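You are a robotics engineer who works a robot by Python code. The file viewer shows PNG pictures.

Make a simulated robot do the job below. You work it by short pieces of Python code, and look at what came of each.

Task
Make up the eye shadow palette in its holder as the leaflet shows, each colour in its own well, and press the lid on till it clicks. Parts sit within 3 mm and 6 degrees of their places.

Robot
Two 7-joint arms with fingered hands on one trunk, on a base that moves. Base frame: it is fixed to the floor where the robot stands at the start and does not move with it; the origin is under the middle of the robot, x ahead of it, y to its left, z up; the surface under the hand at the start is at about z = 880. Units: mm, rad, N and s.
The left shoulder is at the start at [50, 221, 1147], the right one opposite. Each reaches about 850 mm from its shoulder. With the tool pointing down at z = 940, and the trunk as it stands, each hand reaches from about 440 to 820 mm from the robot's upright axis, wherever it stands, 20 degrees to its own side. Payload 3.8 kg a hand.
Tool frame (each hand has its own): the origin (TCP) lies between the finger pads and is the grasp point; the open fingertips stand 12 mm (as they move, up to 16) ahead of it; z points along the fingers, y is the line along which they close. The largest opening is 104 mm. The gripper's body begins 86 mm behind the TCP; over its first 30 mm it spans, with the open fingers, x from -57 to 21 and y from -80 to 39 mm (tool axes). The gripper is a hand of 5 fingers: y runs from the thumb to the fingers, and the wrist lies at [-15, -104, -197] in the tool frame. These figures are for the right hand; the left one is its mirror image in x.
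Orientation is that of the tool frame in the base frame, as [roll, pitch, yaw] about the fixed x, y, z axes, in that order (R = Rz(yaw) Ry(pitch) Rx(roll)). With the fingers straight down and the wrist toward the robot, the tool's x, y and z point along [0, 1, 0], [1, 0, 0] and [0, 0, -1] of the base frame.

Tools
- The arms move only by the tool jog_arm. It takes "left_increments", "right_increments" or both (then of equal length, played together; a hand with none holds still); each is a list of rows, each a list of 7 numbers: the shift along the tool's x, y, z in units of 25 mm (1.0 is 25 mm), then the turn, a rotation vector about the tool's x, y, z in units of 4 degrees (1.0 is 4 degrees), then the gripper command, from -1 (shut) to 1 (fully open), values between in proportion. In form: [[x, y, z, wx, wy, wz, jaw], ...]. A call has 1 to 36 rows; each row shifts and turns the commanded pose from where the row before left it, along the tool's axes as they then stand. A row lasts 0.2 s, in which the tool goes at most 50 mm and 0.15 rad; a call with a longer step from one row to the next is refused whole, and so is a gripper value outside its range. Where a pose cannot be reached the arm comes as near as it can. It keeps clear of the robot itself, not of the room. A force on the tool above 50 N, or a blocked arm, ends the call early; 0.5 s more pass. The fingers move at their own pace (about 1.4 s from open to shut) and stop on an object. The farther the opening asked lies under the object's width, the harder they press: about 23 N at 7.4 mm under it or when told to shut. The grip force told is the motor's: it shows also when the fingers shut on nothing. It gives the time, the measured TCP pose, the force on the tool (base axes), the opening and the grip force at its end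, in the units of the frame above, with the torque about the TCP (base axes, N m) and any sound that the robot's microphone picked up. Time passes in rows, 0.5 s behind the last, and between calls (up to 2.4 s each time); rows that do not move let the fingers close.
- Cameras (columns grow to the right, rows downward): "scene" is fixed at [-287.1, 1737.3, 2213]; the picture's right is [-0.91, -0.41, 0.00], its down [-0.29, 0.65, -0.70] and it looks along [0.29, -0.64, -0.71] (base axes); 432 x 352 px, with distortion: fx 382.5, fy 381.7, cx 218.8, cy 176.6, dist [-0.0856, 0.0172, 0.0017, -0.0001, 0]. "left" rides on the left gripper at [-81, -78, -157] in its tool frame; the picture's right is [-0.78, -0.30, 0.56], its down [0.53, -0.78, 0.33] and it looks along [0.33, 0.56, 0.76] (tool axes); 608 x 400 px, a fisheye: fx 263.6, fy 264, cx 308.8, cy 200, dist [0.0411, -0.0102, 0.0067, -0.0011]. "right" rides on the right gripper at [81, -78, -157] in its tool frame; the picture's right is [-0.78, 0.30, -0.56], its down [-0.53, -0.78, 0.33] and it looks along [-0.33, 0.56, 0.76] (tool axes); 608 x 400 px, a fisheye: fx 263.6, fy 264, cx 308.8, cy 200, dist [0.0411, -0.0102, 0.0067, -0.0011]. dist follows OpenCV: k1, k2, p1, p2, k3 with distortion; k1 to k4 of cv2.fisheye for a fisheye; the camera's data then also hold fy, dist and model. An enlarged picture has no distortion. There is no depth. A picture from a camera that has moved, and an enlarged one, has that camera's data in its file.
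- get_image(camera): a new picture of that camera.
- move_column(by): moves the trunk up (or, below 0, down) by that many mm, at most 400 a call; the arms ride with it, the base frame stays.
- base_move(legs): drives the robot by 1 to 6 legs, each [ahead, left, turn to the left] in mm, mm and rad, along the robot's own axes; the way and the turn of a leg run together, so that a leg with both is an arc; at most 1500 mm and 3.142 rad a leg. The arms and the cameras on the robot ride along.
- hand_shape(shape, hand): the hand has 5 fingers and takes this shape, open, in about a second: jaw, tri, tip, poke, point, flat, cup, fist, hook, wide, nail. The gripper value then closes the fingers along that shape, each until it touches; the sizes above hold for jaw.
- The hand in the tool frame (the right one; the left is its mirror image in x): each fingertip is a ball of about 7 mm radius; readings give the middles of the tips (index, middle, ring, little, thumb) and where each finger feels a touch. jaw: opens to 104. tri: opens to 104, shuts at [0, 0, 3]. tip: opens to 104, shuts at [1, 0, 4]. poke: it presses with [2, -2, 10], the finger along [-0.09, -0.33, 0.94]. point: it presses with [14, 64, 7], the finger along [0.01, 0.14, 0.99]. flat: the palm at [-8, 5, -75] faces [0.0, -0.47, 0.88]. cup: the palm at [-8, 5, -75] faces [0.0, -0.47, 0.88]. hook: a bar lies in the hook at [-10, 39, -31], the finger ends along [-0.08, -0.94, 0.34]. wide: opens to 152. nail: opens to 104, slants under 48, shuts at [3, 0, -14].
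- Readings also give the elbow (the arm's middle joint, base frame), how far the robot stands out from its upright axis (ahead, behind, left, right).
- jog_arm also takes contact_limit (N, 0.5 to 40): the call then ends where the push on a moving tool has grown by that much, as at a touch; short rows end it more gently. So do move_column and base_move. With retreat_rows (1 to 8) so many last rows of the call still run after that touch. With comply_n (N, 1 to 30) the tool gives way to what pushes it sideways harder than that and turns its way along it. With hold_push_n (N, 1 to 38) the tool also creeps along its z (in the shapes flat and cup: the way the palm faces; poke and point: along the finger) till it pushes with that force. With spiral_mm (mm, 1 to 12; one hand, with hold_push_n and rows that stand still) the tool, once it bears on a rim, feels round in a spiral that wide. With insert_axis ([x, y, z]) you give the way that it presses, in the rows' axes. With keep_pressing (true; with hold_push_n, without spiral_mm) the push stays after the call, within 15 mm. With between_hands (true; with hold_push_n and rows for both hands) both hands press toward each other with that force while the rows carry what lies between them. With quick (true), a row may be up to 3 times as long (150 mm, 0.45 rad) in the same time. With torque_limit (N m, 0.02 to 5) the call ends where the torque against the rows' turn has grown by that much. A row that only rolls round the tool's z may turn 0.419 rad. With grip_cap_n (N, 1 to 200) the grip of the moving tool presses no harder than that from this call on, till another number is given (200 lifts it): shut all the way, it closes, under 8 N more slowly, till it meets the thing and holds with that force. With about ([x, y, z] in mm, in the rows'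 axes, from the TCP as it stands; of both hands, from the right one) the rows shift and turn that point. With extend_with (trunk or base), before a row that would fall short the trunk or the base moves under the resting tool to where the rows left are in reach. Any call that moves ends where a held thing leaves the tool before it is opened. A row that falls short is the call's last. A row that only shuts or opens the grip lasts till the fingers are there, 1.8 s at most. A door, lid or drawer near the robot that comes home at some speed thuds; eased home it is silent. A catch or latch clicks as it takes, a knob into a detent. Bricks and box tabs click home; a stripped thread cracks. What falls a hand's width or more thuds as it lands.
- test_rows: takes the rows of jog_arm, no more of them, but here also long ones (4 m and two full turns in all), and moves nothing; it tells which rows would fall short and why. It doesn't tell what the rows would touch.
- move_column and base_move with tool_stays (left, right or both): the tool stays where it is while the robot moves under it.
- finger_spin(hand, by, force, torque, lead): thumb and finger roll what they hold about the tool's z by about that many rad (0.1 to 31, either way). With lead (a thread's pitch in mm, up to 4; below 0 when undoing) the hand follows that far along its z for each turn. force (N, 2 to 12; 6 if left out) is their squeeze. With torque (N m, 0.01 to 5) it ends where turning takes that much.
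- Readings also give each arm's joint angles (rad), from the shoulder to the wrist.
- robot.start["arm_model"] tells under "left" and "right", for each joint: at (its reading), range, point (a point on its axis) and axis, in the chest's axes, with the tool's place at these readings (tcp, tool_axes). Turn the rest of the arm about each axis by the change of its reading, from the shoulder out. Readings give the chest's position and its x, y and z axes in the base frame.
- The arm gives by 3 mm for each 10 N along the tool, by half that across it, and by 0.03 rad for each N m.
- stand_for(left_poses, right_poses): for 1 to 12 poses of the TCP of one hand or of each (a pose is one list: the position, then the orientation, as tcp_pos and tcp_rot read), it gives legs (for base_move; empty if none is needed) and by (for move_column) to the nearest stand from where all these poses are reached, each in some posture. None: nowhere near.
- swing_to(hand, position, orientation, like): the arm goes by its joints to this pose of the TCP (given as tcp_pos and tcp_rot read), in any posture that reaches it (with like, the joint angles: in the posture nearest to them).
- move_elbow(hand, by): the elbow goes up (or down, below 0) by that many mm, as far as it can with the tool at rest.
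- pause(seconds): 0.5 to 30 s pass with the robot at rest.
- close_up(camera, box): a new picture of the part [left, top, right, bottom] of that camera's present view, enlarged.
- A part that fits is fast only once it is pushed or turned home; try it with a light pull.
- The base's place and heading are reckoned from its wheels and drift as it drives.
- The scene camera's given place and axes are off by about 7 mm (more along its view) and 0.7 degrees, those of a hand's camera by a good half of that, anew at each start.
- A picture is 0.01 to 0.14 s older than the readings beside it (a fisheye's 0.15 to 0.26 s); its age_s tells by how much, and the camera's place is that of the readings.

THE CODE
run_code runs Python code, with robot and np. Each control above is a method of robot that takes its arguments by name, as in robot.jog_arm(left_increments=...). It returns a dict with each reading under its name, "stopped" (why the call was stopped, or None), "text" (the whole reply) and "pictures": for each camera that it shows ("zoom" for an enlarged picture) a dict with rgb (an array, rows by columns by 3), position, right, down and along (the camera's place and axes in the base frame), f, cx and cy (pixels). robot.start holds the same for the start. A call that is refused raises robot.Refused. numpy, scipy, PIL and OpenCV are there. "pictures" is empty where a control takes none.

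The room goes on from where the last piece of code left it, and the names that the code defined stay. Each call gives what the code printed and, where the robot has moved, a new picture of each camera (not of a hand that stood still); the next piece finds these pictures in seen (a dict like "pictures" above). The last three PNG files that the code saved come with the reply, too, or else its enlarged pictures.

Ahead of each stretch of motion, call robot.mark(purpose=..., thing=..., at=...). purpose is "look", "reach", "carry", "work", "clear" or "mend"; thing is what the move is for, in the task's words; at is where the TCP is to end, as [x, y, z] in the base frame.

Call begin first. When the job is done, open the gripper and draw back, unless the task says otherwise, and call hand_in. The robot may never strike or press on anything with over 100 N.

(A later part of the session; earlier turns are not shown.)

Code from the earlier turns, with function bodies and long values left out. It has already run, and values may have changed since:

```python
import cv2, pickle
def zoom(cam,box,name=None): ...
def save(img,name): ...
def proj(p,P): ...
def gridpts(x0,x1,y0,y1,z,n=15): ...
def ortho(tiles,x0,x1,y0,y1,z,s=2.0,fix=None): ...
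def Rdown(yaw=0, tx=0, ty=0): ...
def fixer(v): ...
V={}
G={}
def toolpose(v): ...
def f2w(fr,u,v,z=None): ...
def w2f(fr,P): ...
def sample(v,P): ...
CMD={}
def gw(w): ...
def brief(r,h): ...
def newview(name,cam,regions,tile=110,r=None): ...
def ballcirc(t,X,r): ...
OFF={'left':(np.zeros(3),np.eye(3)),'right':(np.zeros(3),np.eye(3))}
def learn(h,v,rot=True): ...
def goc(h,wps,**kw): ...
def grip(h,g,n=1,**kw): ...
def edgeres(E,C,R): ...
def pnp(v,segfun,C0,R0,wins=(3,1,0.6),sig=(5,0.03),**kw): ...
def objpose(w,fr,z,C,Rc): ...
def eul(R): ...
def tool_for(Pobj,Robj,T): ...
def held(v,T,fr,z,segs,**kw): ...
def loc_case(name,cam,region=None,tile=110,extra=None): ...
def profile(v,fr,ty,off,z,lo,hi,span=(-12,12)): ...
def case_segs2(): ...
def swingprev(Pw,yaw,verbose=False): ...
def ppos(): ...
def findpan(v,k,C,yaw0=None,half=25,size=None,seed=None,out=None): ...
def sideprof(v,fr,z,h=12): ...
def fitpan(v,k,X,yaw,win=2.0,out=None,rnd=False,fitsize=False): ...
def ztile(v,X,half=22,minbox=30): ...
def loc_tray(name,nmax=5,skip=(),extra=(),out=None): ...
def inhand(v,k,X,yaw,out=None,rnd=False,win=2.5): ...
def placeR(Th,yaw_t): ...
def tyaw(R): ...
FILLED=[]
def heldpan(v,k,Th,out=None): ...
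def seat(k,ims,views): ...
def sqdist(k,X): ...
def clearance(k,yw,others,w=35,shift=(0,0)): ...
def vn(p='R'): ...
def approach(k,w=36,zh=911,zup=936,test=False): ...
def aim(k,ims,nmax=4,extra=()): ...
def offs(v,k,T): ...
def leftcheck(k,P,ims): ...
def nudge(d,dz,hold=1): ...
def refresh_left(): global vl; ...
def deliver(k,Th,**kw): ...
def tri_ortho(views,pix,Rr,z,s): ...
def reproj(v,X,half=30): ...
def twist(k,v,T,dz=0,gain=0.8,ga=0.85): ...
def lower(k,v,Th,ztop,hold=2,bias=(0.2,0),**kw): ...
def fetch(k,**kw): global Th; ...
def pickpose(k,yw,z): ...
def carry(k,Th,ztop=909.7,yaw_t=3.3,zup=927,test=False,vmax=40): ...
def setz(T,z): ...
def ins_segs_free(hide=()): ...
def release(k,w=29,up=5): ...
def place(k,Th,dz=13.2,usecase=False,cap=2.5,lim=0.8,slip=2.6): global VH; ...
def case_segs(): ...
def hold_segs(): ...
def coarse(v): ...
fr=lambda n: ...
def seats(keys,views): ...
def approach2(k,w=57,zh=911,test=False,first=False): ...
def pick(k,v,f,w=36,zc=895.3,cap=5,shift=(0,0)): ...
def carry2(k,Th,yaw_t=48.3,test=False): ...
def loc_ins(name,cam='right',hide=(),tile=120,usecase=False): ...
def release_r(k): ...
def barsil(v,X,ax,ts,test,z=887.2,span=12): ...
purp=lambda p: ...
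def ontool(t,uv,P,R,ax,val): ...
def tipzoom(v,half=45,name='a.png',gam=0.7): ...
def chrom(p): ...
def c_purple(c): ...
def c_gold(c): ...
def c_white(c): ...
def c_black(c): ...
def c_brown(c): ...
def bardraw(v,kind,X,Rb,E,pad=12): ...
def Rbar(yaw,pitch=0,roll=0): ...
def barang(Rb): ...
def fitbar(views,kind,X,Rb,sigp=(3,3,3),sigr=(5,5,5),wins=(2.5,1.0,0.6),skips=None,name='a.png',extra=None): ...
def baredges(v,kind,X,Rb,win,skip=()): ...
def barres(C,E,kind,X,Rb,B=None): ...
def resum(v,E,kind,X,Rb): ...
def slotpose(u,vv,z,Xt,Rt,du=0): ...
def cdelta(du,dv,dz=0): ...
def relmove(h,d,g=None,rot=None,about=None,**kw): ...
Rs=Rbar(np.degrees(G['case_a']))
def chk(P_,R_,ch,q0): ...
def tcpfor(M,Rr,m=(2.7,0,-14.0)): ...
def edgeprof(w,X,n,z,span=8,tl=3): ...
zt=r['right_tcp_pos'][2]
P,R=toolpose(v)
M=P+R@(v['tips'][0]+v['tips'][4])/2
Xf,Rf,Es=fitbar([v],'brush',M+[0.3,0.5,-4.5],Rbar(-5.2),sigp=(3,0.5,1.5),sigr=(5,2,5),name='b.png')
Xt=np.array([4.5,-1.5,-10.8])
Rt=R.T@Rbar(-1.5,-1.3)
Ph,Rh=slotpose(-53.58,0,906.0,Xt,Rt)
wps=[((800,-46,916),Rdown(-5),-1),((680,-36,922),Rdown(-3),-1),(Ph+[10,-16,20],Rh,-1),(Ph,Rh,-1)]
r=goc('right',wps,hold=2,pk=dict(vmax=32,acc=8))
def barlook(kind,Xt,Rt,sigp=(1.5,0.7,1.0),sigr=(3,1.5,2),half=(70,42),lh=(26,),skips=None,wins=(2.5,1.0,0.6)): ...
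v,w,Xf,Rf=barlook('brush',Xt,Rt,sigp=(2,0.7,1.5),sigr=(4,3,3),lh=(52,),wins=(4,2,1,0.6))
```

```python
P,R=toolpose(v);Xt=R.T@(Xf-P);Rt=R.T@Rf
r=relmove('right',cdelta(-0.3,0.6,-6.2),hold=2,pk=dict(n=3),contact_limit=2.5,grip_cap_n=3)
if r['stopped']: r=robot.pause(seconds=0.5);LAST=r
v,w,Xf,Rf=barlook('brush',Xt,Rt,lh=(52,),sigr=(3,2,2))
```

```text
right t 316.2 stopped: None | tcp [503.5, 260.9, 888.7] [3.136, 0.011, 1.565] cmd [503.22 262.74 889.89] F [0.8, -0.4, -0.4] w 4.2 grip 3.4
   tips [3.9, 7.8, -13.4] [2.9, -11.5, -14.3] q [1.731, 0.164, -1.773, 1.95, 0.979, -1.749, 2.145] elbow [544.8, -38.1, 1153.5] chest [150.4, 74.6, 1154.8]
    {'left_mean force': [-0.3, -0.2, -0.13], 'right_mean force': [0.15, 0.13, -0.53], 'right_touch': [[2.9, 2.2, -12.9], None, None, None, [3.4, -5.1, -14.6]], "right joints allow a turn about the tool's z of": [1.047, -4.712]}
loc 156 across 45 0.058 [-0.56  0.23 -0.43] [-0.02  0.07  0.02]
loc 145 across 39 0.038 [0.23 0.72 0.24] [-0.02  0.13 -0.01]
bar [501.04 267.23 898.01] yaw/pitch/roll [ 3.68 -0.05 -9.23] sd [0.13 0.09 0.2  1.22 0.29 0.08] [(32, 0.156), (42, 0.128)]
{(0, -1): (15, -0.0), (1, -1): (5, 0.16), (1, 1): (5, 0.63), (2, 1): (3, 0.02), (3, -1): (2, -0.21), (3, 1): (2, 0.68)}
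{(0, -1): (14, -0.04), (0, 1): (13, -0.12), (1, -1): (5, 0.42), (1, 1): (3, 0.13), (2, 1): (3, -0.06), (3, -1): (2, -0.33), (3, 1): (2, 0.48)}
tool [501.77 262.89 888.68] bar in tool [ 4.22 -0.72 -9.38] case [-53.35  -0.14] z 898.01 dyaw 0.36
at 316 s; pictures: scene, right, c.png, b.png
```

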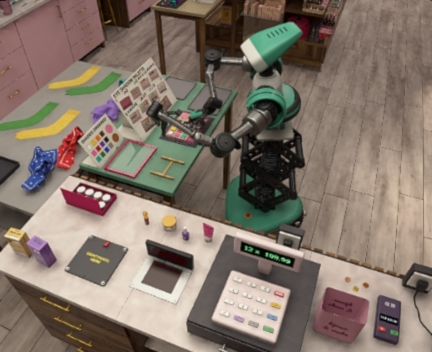

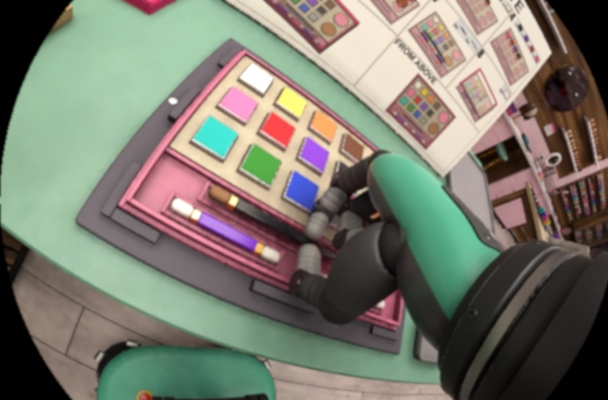

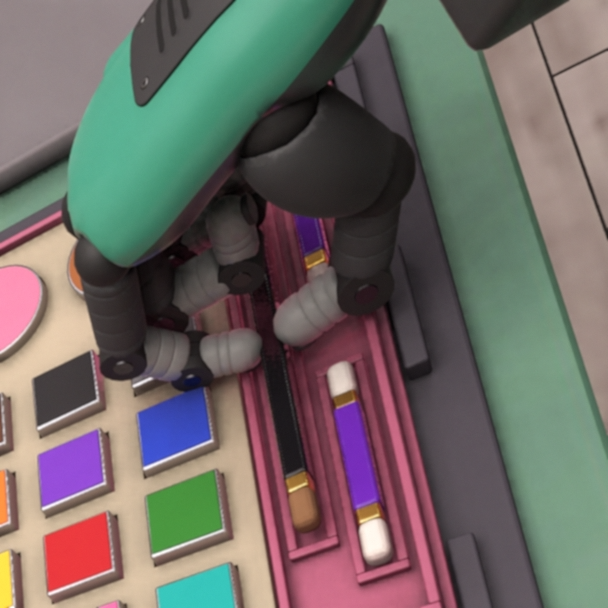

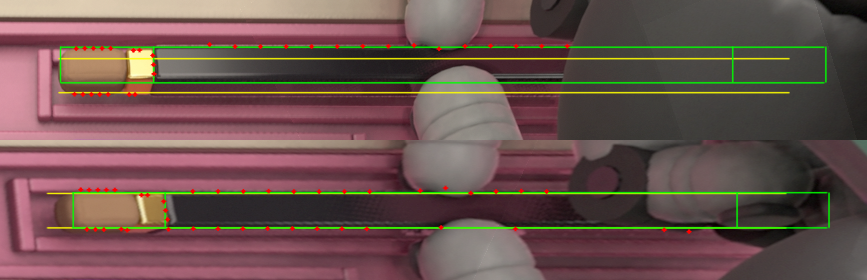

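```python
P,R=toolpose(v)
for sr in (0.5,0.2):
    Xg,Rg_,Es=fitbar([v,w],'brush',P+R@Xt,R@Rt,sigp=(1.5,0.7,1.0),sigr=(sr,2,2),name='b.png',wins=(1.5,0.8,0.6))
    for q,E in zip([v,w],Es): resum(q,E,'brush',Xg,Rg_)
    print(w2f('case',Xg),Xg[2],barang(Rg_)[0]-np.degrees(G['case_a']))
# raw look along the brush from the left camera
im=ortho(w['tiles'],488,512,185,350,901.7,7,fixer(w));save(np.clip((im/255.)**0.6*255,0,255).astype(np.uint8),'a.png')
```

```text
bar [500.86 267.27 897.92] yaw/pitch/roll [ 3.93 -0.16 -2.66] sd [0.12 0.08 0.22 0.47 0.29 0.11] [(32, 0.06), (39, 0.377)]
{(0, -1): (15, -0.0), (1, -1): (5, 0.46), (1, 1): (5, 0.11), (2, 1): (3, 0.01), (3, -1): (2, -0.02), (3, 1): (2, 0.12)}
{(0, -1): (14, -0.07), (0, 1): (10, -0.71), (1, -1): (5, 0.74), (1, 1): (3, -0.45), (2, 1): (3, -0.06), (3, -1): (2, -0.21), (3, 1): (2, 0.03)}
[-53.53  -0.09] 897.9209407830111 0.6131038587697892
bar [500.69 267.22 898.23] yaw/pitch/roll [ 3.76  0.13 -2.41] sd [0.11 0.07 0.21 0.2  0.27 0.09] [(32, 0.066), (37, 0.133)]
{(0, -1): (15, 0.0), (1, -1): (5, 0.42), (1, 1): (5, 0.13), (2, 1): (3, 0.01), (3, -1): (2, -0.0), (3, 1): (2, 0.13)}
{(0, -1): (14, -0.02), (0, 1): (7, -0.72), (1, -1): (5, 0.04), (1, 1): (4, -0.45), (2, 1): (3, -0.07), (3, -1): (2, -0.23), (3, 1): (2, 0.0)}
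[-53.7   -0.12] 898.2295752337027 0.43921501879351776
at 316 s; pictures: b.png, a.png
```

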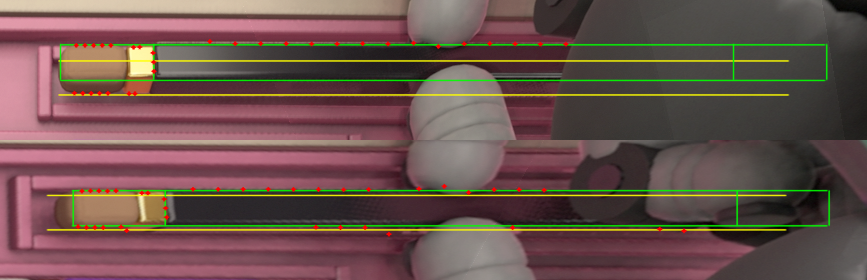

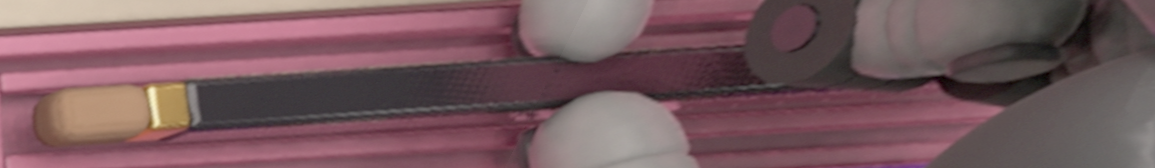

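```python
Xt=R.T@(Xg-P);Rt=R.T@Rg_
r=relmove('right',cdelta(0,0,-1.1),rot=[0,0,-0.42],about=Xt,hold=2,pk=dict(n=1))
v,w,Xf,Rf=barlook('brush',Xt,Rt,lh=(52,),sigr=(0.3,1,2))
uv=w2f('case',Xf);dy=barang(Rf)[0]-np.degrees(G['case_a'])
if abs(uv[0]+53.58)+abs(np.radians(dy))*75<0.8 and abs(uv[1])<0.8:
    robot.mark(purpose='clear',thing='brush',at=[502,263,888])
    r=grip('right',gw(11),n=4)
    Xs=np.array(f2w('case',-53.58,0,892.95)).ravel();P,R=toolpose(v)
    v,w,Xf,Rf=barlook('brush',R.T@(Xs-P),R.T@Rs,sigp=(2,2,2),sigr=(0.5,3,3),lh=(52,))
```

```text
right t 316.9 stopped: None | tcp [503.6, 261.1, 888.3] [3.138, 0.012, 1.565] cmd [503.19 262.73 888.79] F [0.0, -0.1, 0.0] w 4.2 grip 2.8
   tips [3.9, 7.8, -13.4] [2.9, -11.5, -14.3] q [1.73, 0.164, -1.773, 1.948, 0.979, -1.749, 2.143] elbow [544.8, -38.1, 1153.5] chest [150.4, 74.7, 1154.8]
    {'left_mean force': [-0.09, 0.31, -0.12], 'right_mean force': [0.0, 0.07, 0.26], 'right_touch': [[3.8, 3.3, -12.7], None, None, None, [3.6, -5.0, -14.8]], "right joints allow a turn about the tool's z of": [1.047, -4.712]}
loc 155 across 45 0.067 [-0.79  0.08 -0.43] [ 0.04 -0.03  0.03]
loc 144 across 40 0.034 [0.21 0.72 0.25] [-0.02  0.14 -0.02]
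bar [501.77 267.25 896.  ] yaw/pitch/roll [ 2.93 -0.39 -2.54] sd [0.15 0.07 0.21 0.29 0.26 0.08] [(30, 0.098), (47, 0.38)]
{(0, -1): (13, -0.04), (0, 1): (3, 0.33), (1, -1): (5, 0.23), (1, 1): (5, 0.07), (2, 1): (2, 0.09), (3, 1): (2, 0.32)}
{(0, -1): (14, -0.52), (0, 1): (16, -0.34), (1, -1): (5, 0.09), (1, 1): (5, -0.18), (2, 1): (3, -0.12), (3, -1): (2, -0.57), (3, 1): (2, 0.02)}
tool [501.79 263.06 888.27] bar in tool [ 4.11 -0.03 -7.77] case [-52.62  -0.15] z 896.0 dyaw -0.38
at 317 s; pictures: scene, c.png, b.png
```

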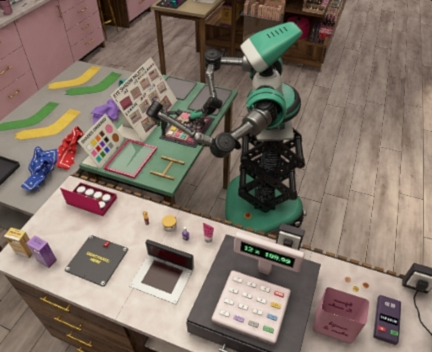

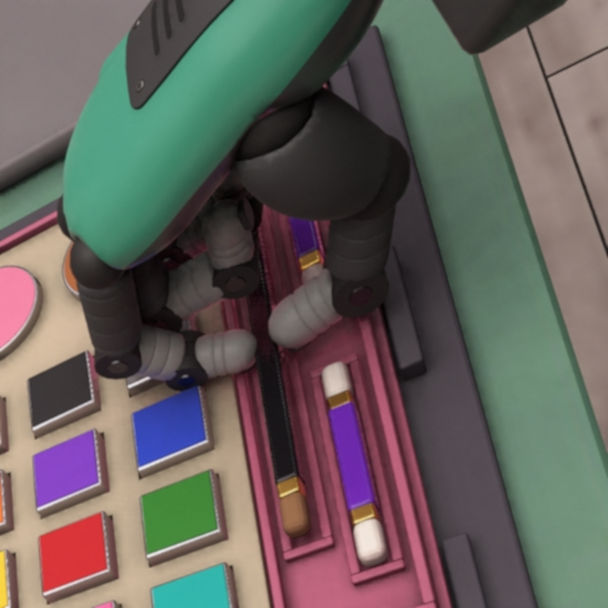

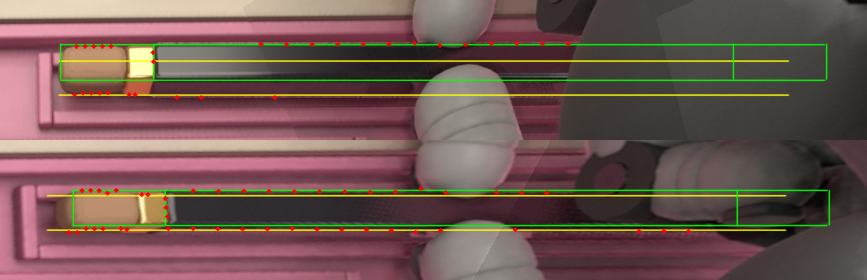

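```python
ks=list(V.keys())[-6:];print(ks)
import copy
_be=baredges
def baredges(v,kind,X,Rb,win,skip=()):
    E=_be(v,kind,X,Rb,win,skip)
    if kind=='brush': E=[e for e in E if not(e[0] in(0,3) and e[2]==1)]
    return E
ims=[]
for i in (0,2,4):
    a,b=V[ks[i]],V[ks[i+1]];P,R=toolpose(a)
    Xg,Rg_,Es=fitbar([a,b],'brush',P+R@np.array([4.3,-0.7,-9.4]),R@Rt,sigp=(1.5,0.7,1.0),sigr=(0.5,2,2),name=None,wins=(1.5,0.8,0.6))
    for q,E in zip([a,b],Es): resum(q,E,'brush',Xg,Rg_)
    print('   ->',R.T@(Xg-P),w2f('case',Xg),Xg[2],barang(Rg_)[0]-np.degrees(G['case_a']),'tool yaw',tyaw(R))
    # same tool-frame plane for the right views
    X0=P+R@np.array([4.3,-0.7,-9.4]);ims.append(bardraw(a,'brush',X0,R@Rt,[])[:,:600])
save(cv2.resize(np.vstack(ims),None,fx=2,fy=2,interpolation=cv2.INTER_CUBIC),'a.png')
ims=[]
for i in (3,5):
    b=V[ks[i]];us=np.arange(-40,-68,-0.1);vs=np.arange(85,-25,-0.1)
    U,W=np.meshgrid(us,vs,indexing='ij');Pw=np.array(f2w('case',U.ravel(),W.ravel(),901.0)).reshape(*U.shape,3)
    out=np.zeros(Pw.shape,np.uint8);best=np.zeros(U.shape)
    for t in b['tiles']:
        t=fixer(b)(t);uv=proj(t,Pw).astype(np.float32);H,Wd=t['rgb'].shape[:2];m=np.minimum(np.minimum(uv[...,0],Wd-1-uv[...,0]),np.minimum(uv[...,1],H-1-uv[...,1]))
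        sc=np.where(m>0.5,1e-3 if t.get('model') else t['f'],0);k=sc>best
        if k.any(): out[k]=cv2.remap(t['rgb'],uv[...,0],uv[...,1],cv2.INTER_CUBIC)[k];best[k]=sc[k]
    out=np.clip((out/255.)**0.6*255,0,255).astype(np.uint8)
    for u in (-53.58-3.75,-53.58+3.75): out[int(round((-40-u)*10)),::4]=(0,255,0)
    ims.append(out)
save(np.vstack(ims),'b.png')
```

```text
['R115', 'L116', 'R117', 'L118', 'R119', 'L120']
bar [500.78 266.47 905.33] yaw/pitch/roll [ 2.94  0.81 -2.12] sd [0.12 0.11 0.28 0.48 0.33 0.13] [(27, 0.085), (28, 0.125)]
{(0, -1): (12, 0.05), (1, -1): (5, 0.47), (1, 1): (5, 0.08), (2, 1): (3, -0.08), (3, -1): (2, -0.01)}
{(0, -1): (13, -0.0), (1, -1): (5, 0.1), (1, 1): (5, 0.21), (2, 1): (3, 0.18), (3, -1): (2, -0.13)}
   -> [  4.33  -1.18 -10.53] [-53.66  -0.88] 905.3269127110517 -0.3750235376054869 tool yaw -0.4602312572710753
bar [500.6  267.19 898.39] yaw/pitch/roll [ 3.6   0.33 -2.35] sd [0.13 0.09 0.23 0.49 0.33 0.13] [(30, 0.057), (28, 0.201)]
{(0, -1): (15, -0.0), (1, -1): (5, 0.39), (1, 1): (5, 0.16), (2, 1): (3, 0.0), (3, -1): (2, -0.03)}
{(0, -1): (14, -0.01), (1, -1): (5, 0.65), (1, 1): (4, -0.35), (2, 1): (3, -0.07), (3, -1): (2, -0.31)}
   -> [ 4.18 -1.16 -9.76] [-53.8   -0.15] 898.3914814721453 0.280603683584828 tool yaw -0.43195531196379267
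bar [500.65 267.27 898.06] yaw/pitch/roll [ 2.06  1.23 -2.54] sd [0.13 0.1  0.25 0.49 0.32 0.13] [(26, 0.065), (30, 0.163)]
{(0, -1): (13, 0.0), (1, -1): (5, 0.23), (1, 1): (5, 0.07), (2, 1): (2, 0.01), (3, -1): (1, -0.18)}
{(0, -1): (15, -0.09), (1, -1): (5, 0.16), (1, 1): (5, -0.26), (2, 1): (3, -0.01), (3, -1): (2, -0.44)}
   -> [ 4.1  -1.14 -9.84] [-53.74  -0.07] 898.0643957395507 -1.2598269196777645 tool yaw -0.42208353816500843
at 317 s; pictures: a.png, b.png
```

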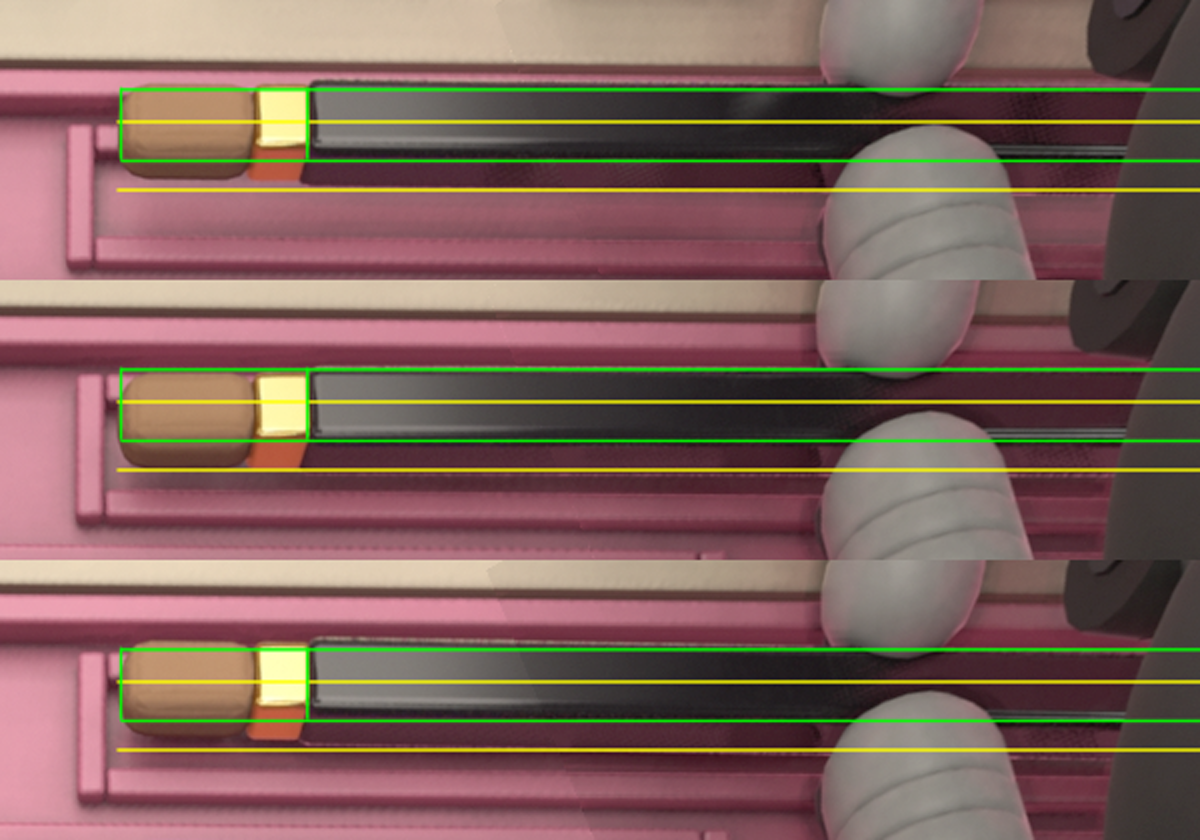

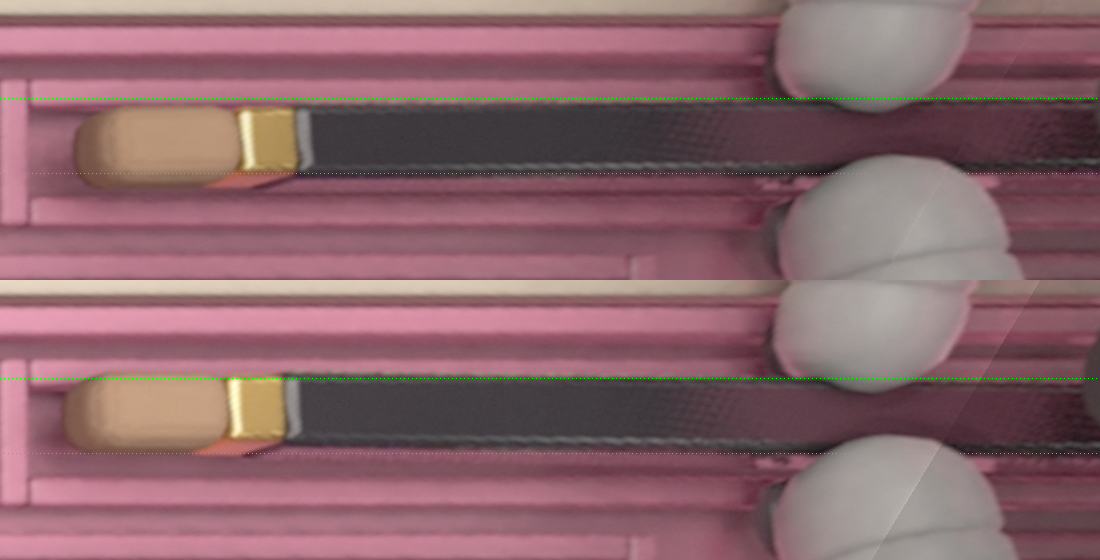

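```python
def tipwatch(v,w,X0,R0):
    out=[]
    for q in (v,w):
        q2=dict(q);q2['tiles']=[];ztile(q2,X0+R0[:,0]*58,half=18)
        ss=np.arange(-9,9,0.05);Pw=X0+np.array([0,0,3.35])+np.linspace(58,60.5,6)[:,None,None]*R0[:,0]-ss[None,:,None]*R0[:,1]
        im,ppm=sample(q2,Pw);pf=im.mean(0);s=pf[:,1]-pf[:,2];m=np.where(s>0.6*s.max())[0];lat=(ss[m[0]]+ss[m[-1]])/2
        ts=np.arange(52,66,0.05);Pw=X0+np.array([0,0,3.35])+ts[None,:,None]*R0[:,0]-(lat+np.linspace(-1.5,1.5,6))[:,None,None]*R0[:,1]
        im,ppm=sample(q2,Pw);pf=im.mean(0);s=pf[:,1]-pf[:,2];m=np.where(s>0.55*s.max())[0]
        out+=[lat,ts[m[0]]]
    return np.round(out,2)
Xn=np.array(f2w('case',-53.58,0,897.6)).ravel()
for i in range(4):
    r=robot.pause(seconds=0.5);LAST=r
    print(r['time'],r['right_grip_force'],r['right_fingertips'][0],r['right_fingertips'][4],r['right_touch'],tipwatch(v,w,Xn,Rs))
```

```text
317.4 2.8 [3.9, 7.8, -13.4] [2.9, -11.5, -14.3] [[2.8, 3.3, -13.7], None, None, None, [3.5, -4.8, -14.5]] [ 0.68 56.5   0.93 56.8 ]
317.9 3.1 [3.9, 7.8, -13.4] [2.9, -11.5, -14.3] [[2.8, 2.9, -13.4], None, None, None, [2.8, -5.3, -15.1]] [ 0.68 56.5   0.95 56.8 ]
318.4 2.8 [3.9, 7.8, -13.4] [2.9, -11.5, -14.3] [[3.1, 3.0, -12.9], None, None, None, [3.5, -4.5, -14.5]] [ 0.68 56.5   0.95 56.75]
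318.9 3.2 [3.9, 7.8, -13.4] [2.9, -11.5, -14.3] [[2.5, 2.8, -14.2], None, None, None, [2.2, -5.0, -15.1]] [ 0.7  56.5   0.93 56.75]
at 319 s; pictures: scene, 1621_zoom.png, 1623_zoom.png, 1624_zoom.png
```

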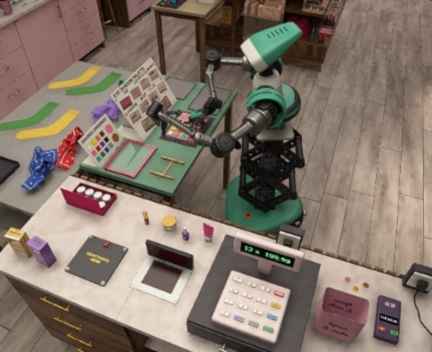

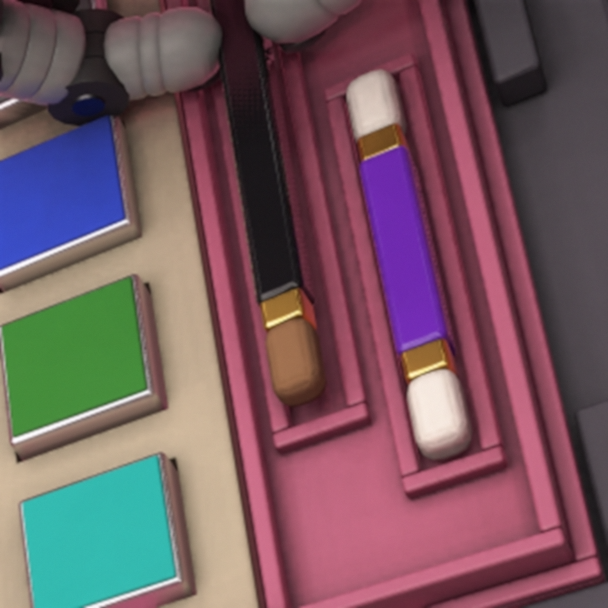

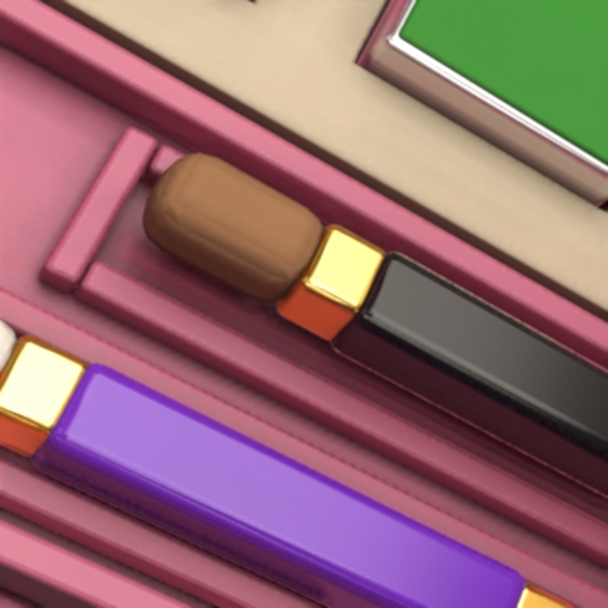

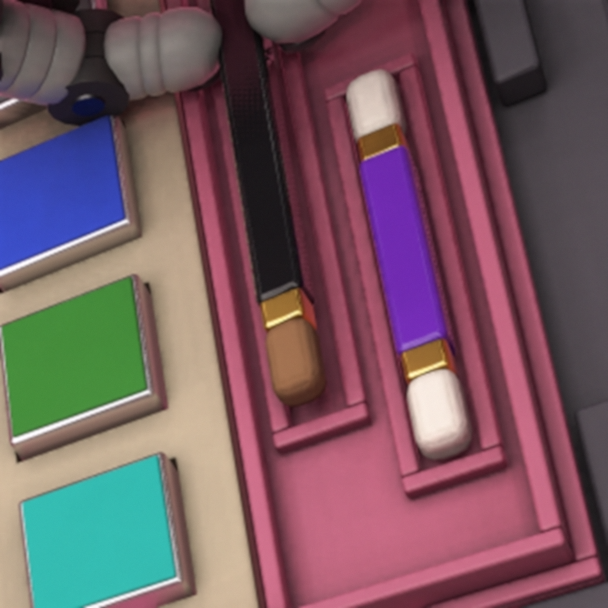

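```python
Xt=np.array([4.1,-1.1,-9.6])
r=relmove('right',[0,0,0],rot=[0,0,1.25],about=Xt,hold=3,pk=dict(n=1))
P,R=toolpose(v);Rt=R.T@Rbar(3.32-0.9,0.4,-2.4)
v,w,Xf,Rf=barlook('brush',Xt,Rt,lh=(52,),sigr=(0.5,1,2),sigp=(1,0.5,0.5),wins=(1.5,0.8,0.6))
print(tyaw(toolpose(v)[1]),tipwatch(v,w,Xn,Rs))
def alongview(b,z,name):
    us=np.arange(-40,-68,-0.1);vs=np.arange(85,-45,-0.1)
    U,W=np.meshgrid(us,vs,indexing='ij');Pw=np.array(f2w('case',U.ravel(),W.ravel(),z)).reshape(*U.shape,3)
    out=np.zeros(Pw.shape,np.uint8);best=np.zeros(U.shape)
    for t in b['tiles']:
        t=fixer(b)(t);uv=proj(t,Pw).astype(np.float32);H,Wd=t['rgb'].shape[:2];m=np.minimum(np.minimum(uv[...,0],Wd-1-uv[...,0]),np.minimum(uv[...,1],H-1-uv[...,1]))
        sc=np.where(m>0.5,1e-3 if t.get('model') else t['f'],0);k=sc>best
        if k.any(): out[k]=cv2.remap(t['rgb'],uv[...,0],uv[...,1],cv2.INTER_CUBIC)[k];best[k]=sc[k]
    out=np.clip((out/255.)**0.6*255,0,255).astype(np.uint8)
    for u in (-53.58-3.75,-53.58+3.75): out[int(round((-40-u)*10)),::4]=(0,255,0)
    return out
save(np.vstack([alongview(q,901.2,0) for q in (v,w)]),'a.png')
```

```text
right t 319.8 stopped: None | tcp [503.9, 261.0, 889.4] [3.136, 0.012, 1.582] cmd [503.28 262.76 888.79] F [0.4, 1.0, -0.4] w 4.2 grip 3.1
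   tips [3.9, 7.8, -13.4] [2.9, -11.5, -14.3] q [1.731, 0.169, -1.775, 1.953, 0.974, -1.738, 2.131] elbow [543.4, -38.8, 1148.5] chest [150.3, 74.7, 1154.8]
    {'left_mean force': [0.05, -0.05, -0.19], 'right_mean force': [-0.07, -0.29, 0.4], 'right_touch': [[3.5, 2.2, -12.8], None, None, None, [3.5, -4.8, -15.2]], "right joints allow a turn about the tool's z of": [1.047, -4.712]}
loc 157 across 47 0.059 [-0.36  0.67 -1.25] [-0.02  0.05  0.07]
loc 148 across 41 0.037 [0.26 0.58 0.33] [-0.01  0.14 -0.02]
bar [500.78 267.24 897.8 ] yaw/pitch/roll [ 2.99  1.38 -2.59] sd [0.11 0.09 0.22 0.49 0.29 0.11] [(29, 0.1), (30, 0.134)]
{(0, -1): (14, -0.0), (1, -1): (5, 0.2), (1, 1): (5, 0.1), (2, 1): (3, -0.0), (3, -1): (2, -0.22)}
{(0, -1): (15, -0.06), (1, -1): (5, 0.17), (1, 1): (5, -0.12), (2, 1): (3, -0.04), (3, -1): (2, -0.55)}
tool [501.97 263.15 888.07] bar in tool [ 3.99 -1.1  -9.78] case [-53.61  -0.1 ] z 897.8 dyaw -0.32
0.5904778389840574 [-0.4  56.55 -0.02 57.05]
at 320 s; pictures: scene, c.png, b.png, a.png
```

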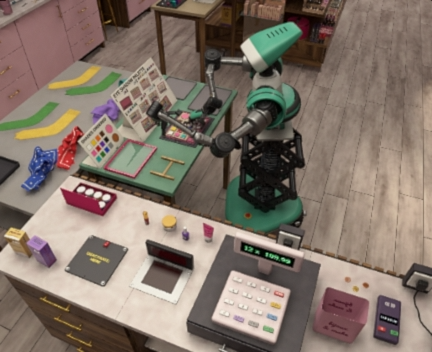

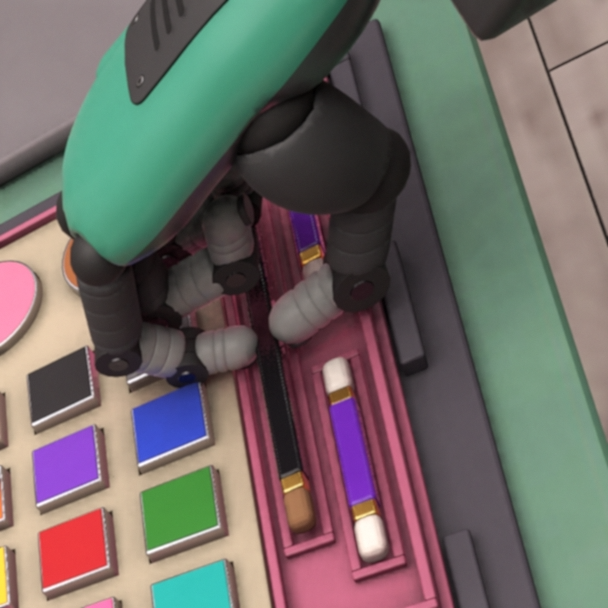

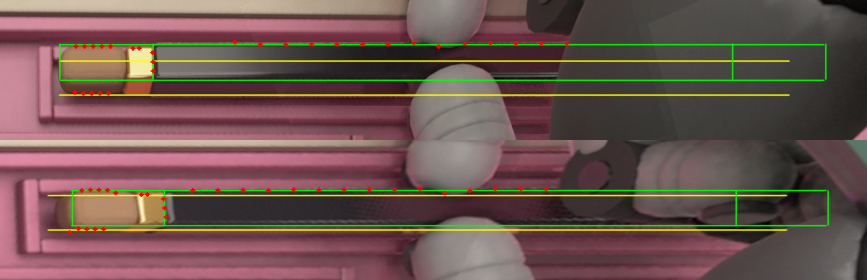

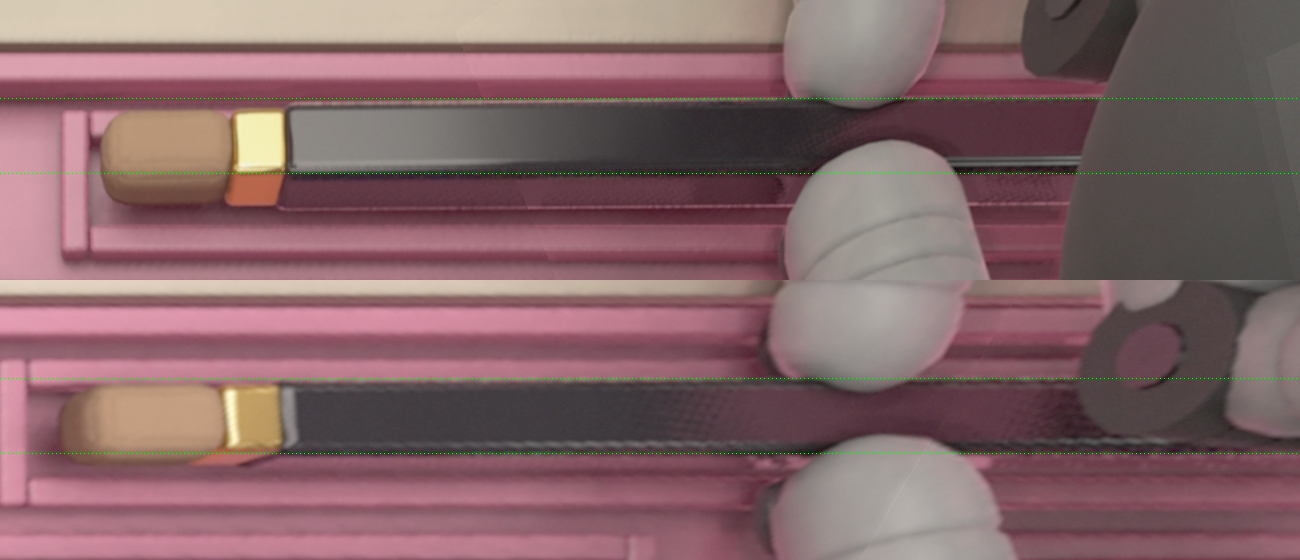

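```python
robot.mark(purpose='clear',thing='brush',at=[502,263,888])
r=grip('right',gw(11),n=4)
Xs=np.array(f2w('case',-53.58,0,892.95)).ravel();P,R=toolpose(v)
v,w,Xf,Rf=barlook('brush',R.T@(Xs-P),R.T@Rs,sigp=(2,2,2),sigr=(0.5,3,3),lh=(52,))
save(np.vstack([alongview(q,896.6,0) for q in (v,w)]),'a.png')
```

```text
right t 321.4 stopped: None | tcp [503.9, 261.0, 889.3] [3.138, 0.012, 1.582] cmd [503.28 262.76 888.79] F [-0.4, -0.1, -0.4] w 10.1 grip 0.1
   tips [2.9, 12.1, -13.3] [3.7, -14.8, -14.8] q [1.731, 0.169, -1.775, 1.953, 0.974, -1.738, 2.131] elbow [543.4, -38.8, 1148.5] chest [150.4, 74.7, 1154.8]
    {'left_mean force': [0.02, -0.2, 0.04], 'right_mean force': [-0.33, -0.04, 0.3], "right joints allow a turn about the tool's z of": [1.047, -4.712]}
loc 158 across 47 0.054 [-0.49  0.63 -1.21] [ 0.02 -0.04  0.04]
loc 144 across 41 0.033 [0.21 0.65 0.28] [-0.02  0.14 -0.01]
bar [500.61 266.47 896.01] yaw/pitch/roll [ 1.48  0.66 -0.23] sd [0.13 0.12 0.28 0.49 0.34 0.13] [(27, 0.061), (30, 0.142)]
{(0, -1): (14, 0.03), (1, -1): (5, 0.23), (1, 1): (5, 0.03), (2, 1): (3, -0.16)}
{(0, -1): (15, -0.12), (1, -1): (5, 0.01), (1, 1): (5, -0.1), (2, 1): (3, 0.4), (3, -1): (2, -0.45)}
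tool [501.95 263.22 888.06] bar in tool [ 3.17 -1.27 -7.99] case [-53.83  -0.87] z 896.01 dyaw -1.84
at 321 s; pictures: scene, right, c.png, b.png, a.png
```

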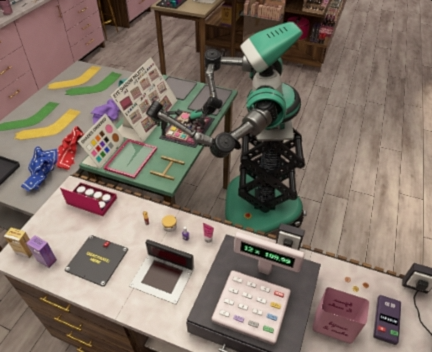

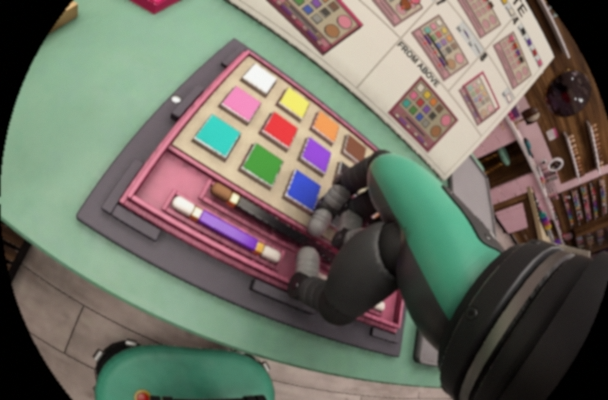

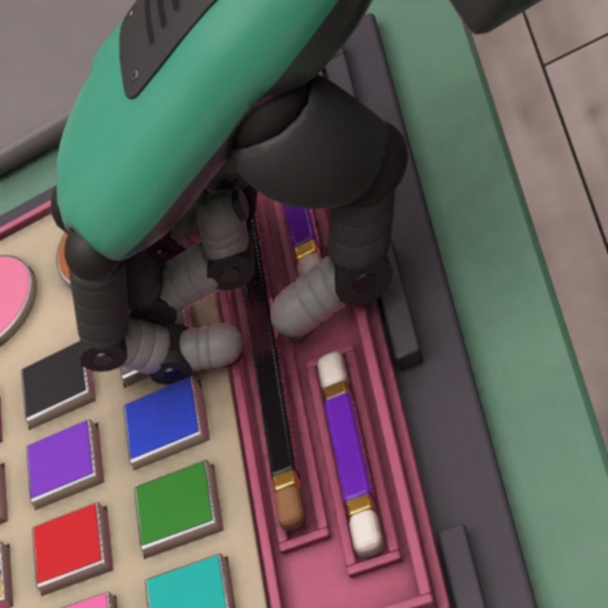

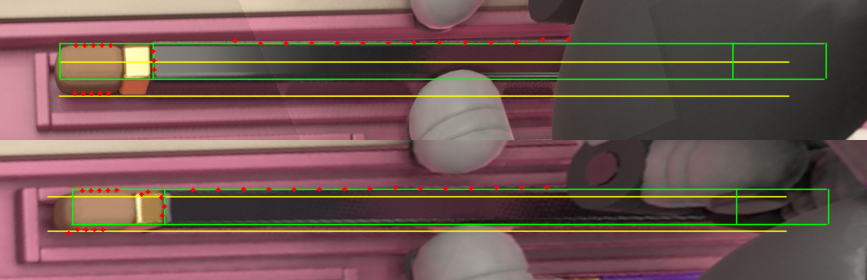

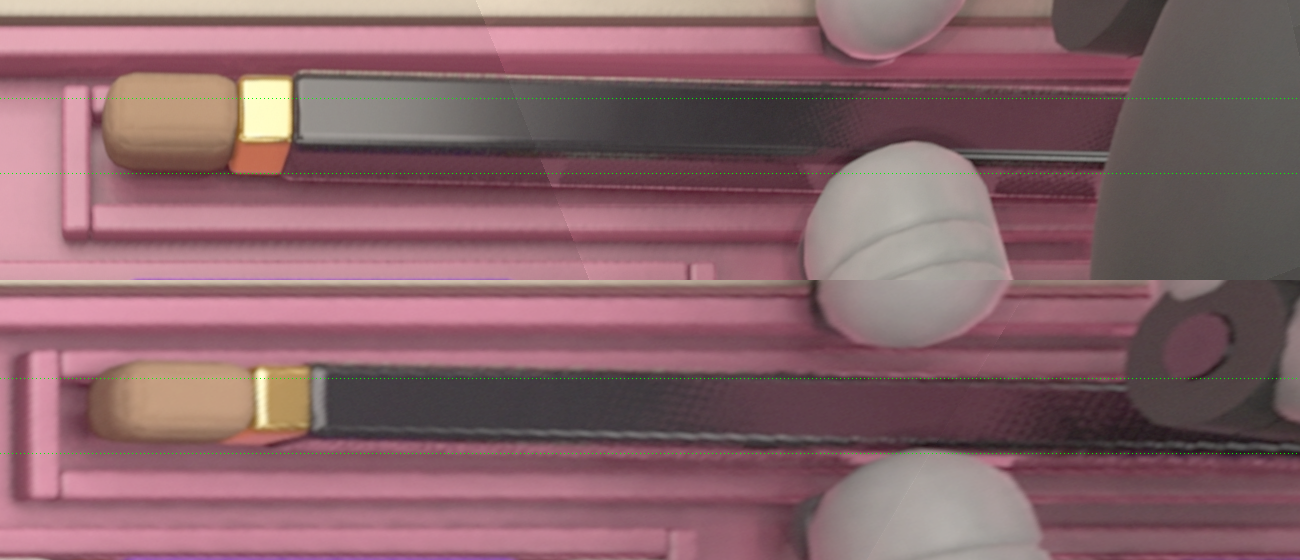

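```python
robot.mark(purpose='mend',thing='brush',at=[502,263,887])
r=grip('right',-1,n=5,grip_cap_n=2)
Xs=np.array(f2w('case',-53.58,0,895.0)).ravel();P,R=toolpose(v)
v,w,Xf,Rf=barlook('brush',R.T@(Xs-P),R.T@Rs,sigp=(2,2,2),sigr=(0.5,3,3),lh=(52,))
save(np.vstack([alongview(q,896.6,0) for q in (v,w)]),'a.png')
```

```text
right t 323.0 stopped: None | tcp [503.9, 261.0, 889.5] [3.138, 0.012, 1.582] cmd [503.28 262.76 888.79] F [0.0, 0.3, 0.6] w 4.4 grip 2.1
   tips [4.2, 8.5, -14.1] [2.5, -10.3, -14.3] q [1.731, 0.169, -1.775, 1.953, 0.974, -1.738, 2.129] elbow [543.4, -38.8, 1148.5] chest [150.3, 74.6, 1154.8]
    {'left_mean force': [0.04, -0.06, -0.26], 'right_mean force': [-0.08, -0.02, 0.28], 'right_touch': [[-1.4, 3.3, -8.0], None, None, None, [-1.1, -4.9, -8.2]], "right joints allow a turn about the tool's z of": [1.047, -4.712]}
loc 159 across 47 0.054 [-0.44  0.69 -1.27] [ 0.02 -0.03  0.04]
loc 151 across 40 0.033 [0.3  0.72 0.33] [-0.02  0.15 -0.01]
bar [500.66 266.28 893.03] yaw/pitch/roll [2.2  1.13 0.22] sd [0.12 0.12 0.27 0.49 0.32 0.14] [(25, 0.056), (29, 0.19)]
{(0, -1): (13, 0.0), (1, -1): (5, 0.09), (1, 1): (4, 0.06), (2, 1): (3, -0.05)}
{(0, -1): (14, 0.0), (1, -1): (5, 0.03), (1, 1): (5, 0.27), (2, 1): (3, 0.23), (3, -1): (2, 0.26)}
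tool [501.97 263.24 888.13] bar in tool [ 2.99 -1.26 -4.95] case [-53.79  -1.06] z 893.03 dyaw -1.12
at 323 s; pictures: scene, right, c.png, b.png, a.png
```

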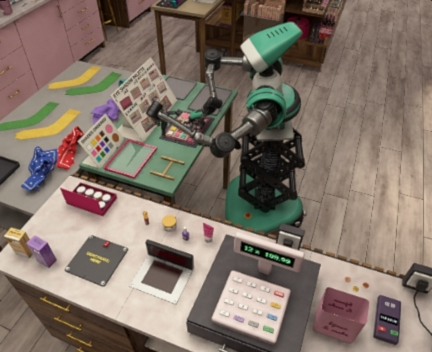

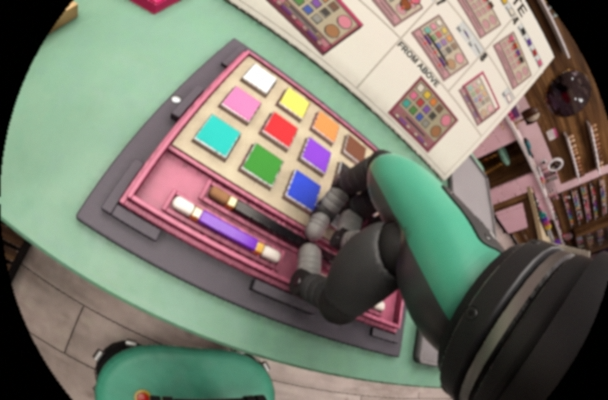

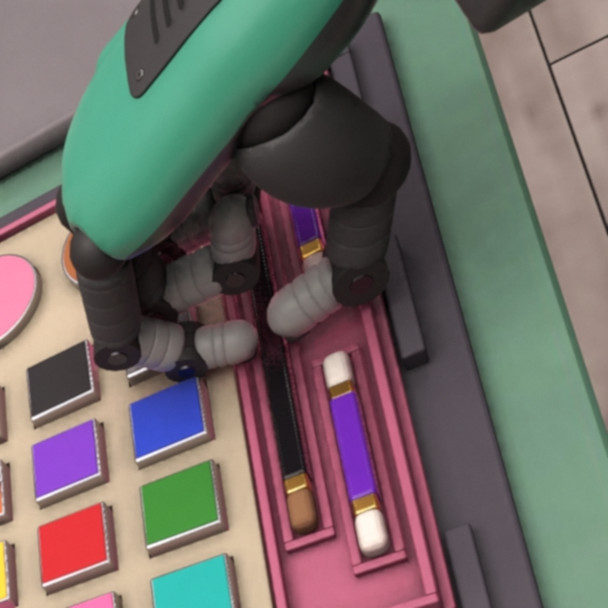

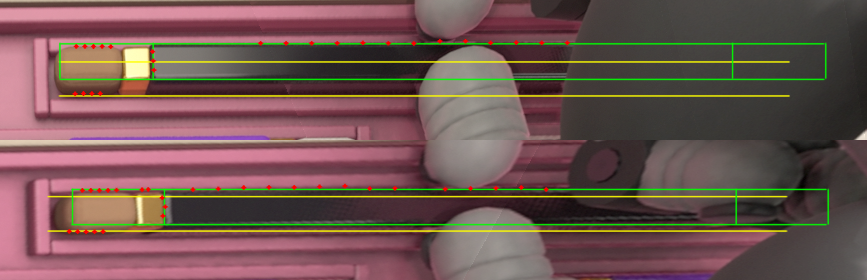

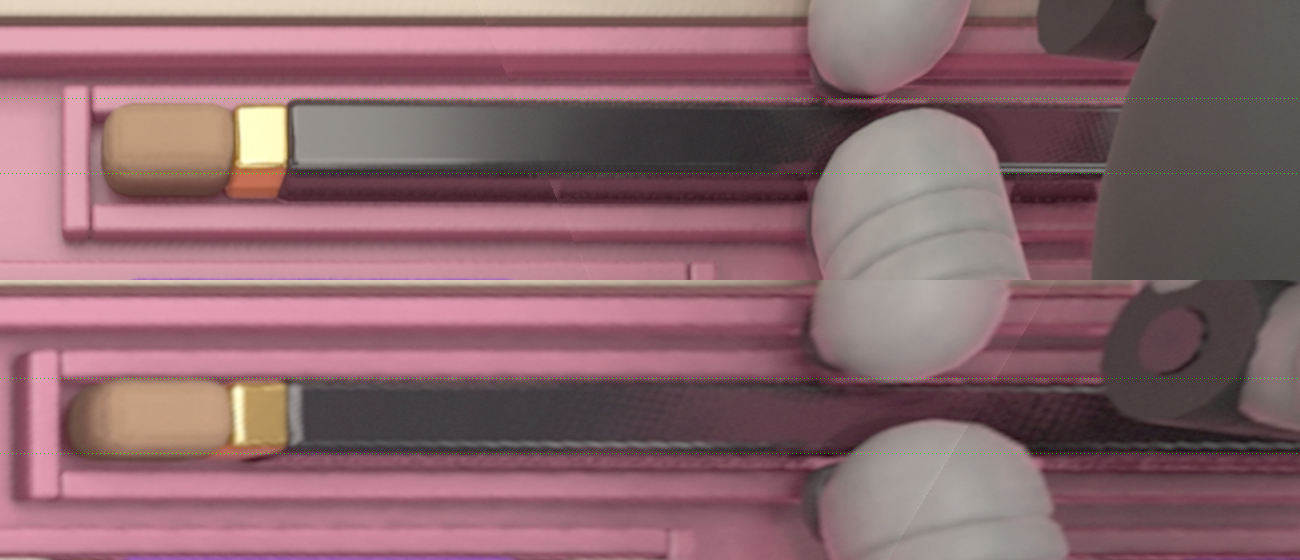

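```python
robot.mark(purpose='clear',thing='brush',at=[502,263,930])
r=grip('right',gw(12),n=3)
p=robot.get_image(camera='left')['pictures']['left'];save(p['rgb'],'a.png')
for k,q in V.items():
    if len(q['tiles'])>1:
        cov=[]
        for X in [(620,495),(620,730),(795,495),(795,730)]:
            P=np.stack(np.broadcast_arrays(X[0]+np.linspace(-4,4,3)[:,None],X[1]+np.linspace(-4,4,3)[None,:],890.),-1)
            im,ppm=sample(q,P);cov.append(round(float(ppm),1))
        if max(cov)>0: print(k,q['stand'],np.round(q['C']),cov)
s=zoom('scene',[60,80,260,240]);save(s['rgb'],'b.png')
```

```text
right t 324.4 stopped: None | tcp [503.9, 261.0, 889.3] [3.138, 0.012, 1.582] cmd [503.28 262.76 888.79] F [0.0, 0.9, 0.4] w 12.7 grip 0.1
   tips [2.6, 14.8, -14.1] [2.0, -14.4, -16.5] q [1.731, 0.169, -1.775, 1.953, 0.974, -1.738, 2.131] elbow [543.4, -38.8, 1148.5] chest [150.3, 74.7, 1154.8]
    {'left_mean force': [0.15, -0.02, -0.01], 'right_mean force': [-0.04, 0.15, 0.01], "right joints allow a turn about the tool's z of": [1.047, -4.712]}
L0 0 [ 335.  160. 1350.] [2.1, 0.0, 1.9, 0.0]
R0 0 [ 479.   -6. 1272.] [0.0, 0.0, 2.2, 0.0]
S None [-287. 1737. 2212.] [1.3, 1.5, 1.2, 1.2]
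L1 1 [ 370.  417. 1350.] [4.5, 3.4, 0.0, 0.0]
R1 1 [ 514.  251. 1272.] [1.5, 0.0, 1.0, 1.6]
L2 1 [ 410.  673. 1091.] [2.3, 0.0, 0.0, 0.0]
R20 1 [ 474.  228. 1100.] [1.6, 2.2, 1.0, 1.2]
R22 1 [ 475.  228. 1099.] [1.6, 2.2, 1.0, 1.2]
R24 1 [ 457.  145. 1084.] [1.5, 0.0, 1.0, 1.2]
R25 1 [ 456.  146. 1067.] [1.7, 0.0, 1.1, 1.2]
Rs2 2 [ 541.  243. 1133.] [3.1, 0.0, 0.0, 0.0]
R73 2 [ 496.  190. 1072.] [0.9, 0.7, 2.8, 0.0]
R74 2 [ 496.  188. 1065.] [1.0, 0.7, 2.7, 0.0]
R75 2 [ 497.  188. 1065.] [1.0, 0.7, 2.7, 0.0]
R78 2 [ 440.  184. 1071.] [0.0, 0.0, 2.2, 0.0]
R79 2 [ 441.  185. 1065.] [0.0, 0.0, 2.1, 0.0]
R80 2 [ 440.  185. 1065.] [0.0, 0.0, 2.1, 0.0]
R87 2 [ 405.  287. 1051.] [2.8, 0.0, 1.6, 0.0]
R89 2 [ 404.  286. 1048.] [2.9, 0.0, 1.7, 0.0]
R90 2 [ 404.  286. 1048.] [2.9, 0.0, 1.7, 0.0]
R92 2 [ 405.  287. 1050.] [2.9, 0.0, 1.7, 0.0]
R94 2 [ 405.  287. 1050.] [2.9, 0.0, 1.7, 0.0]
R115 2 [ 423.  345. 1052.] [4.2, 0.0, 0.0, 0.0]
R117 2 [ 423.  346. 1046.] [4.9, 0.0, 0.0, 0.0]
R119 2 [ 423.  346. 1045.] [4.9, 0.0, 0.0, 0.0]
R121 2 [ 422.  344. 1045.] [4.8, 0.0, 0.0, 0.0]
R123 2 [ 422.  345. 1045.] [4.8, 0.0, 0.0, 0.0]
R125 2 [ 422.  345. 1045.] [4.8, 0.0, 0.0, 0.0]
at 324 s; pictures: scene, right, a.png, b.png
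```

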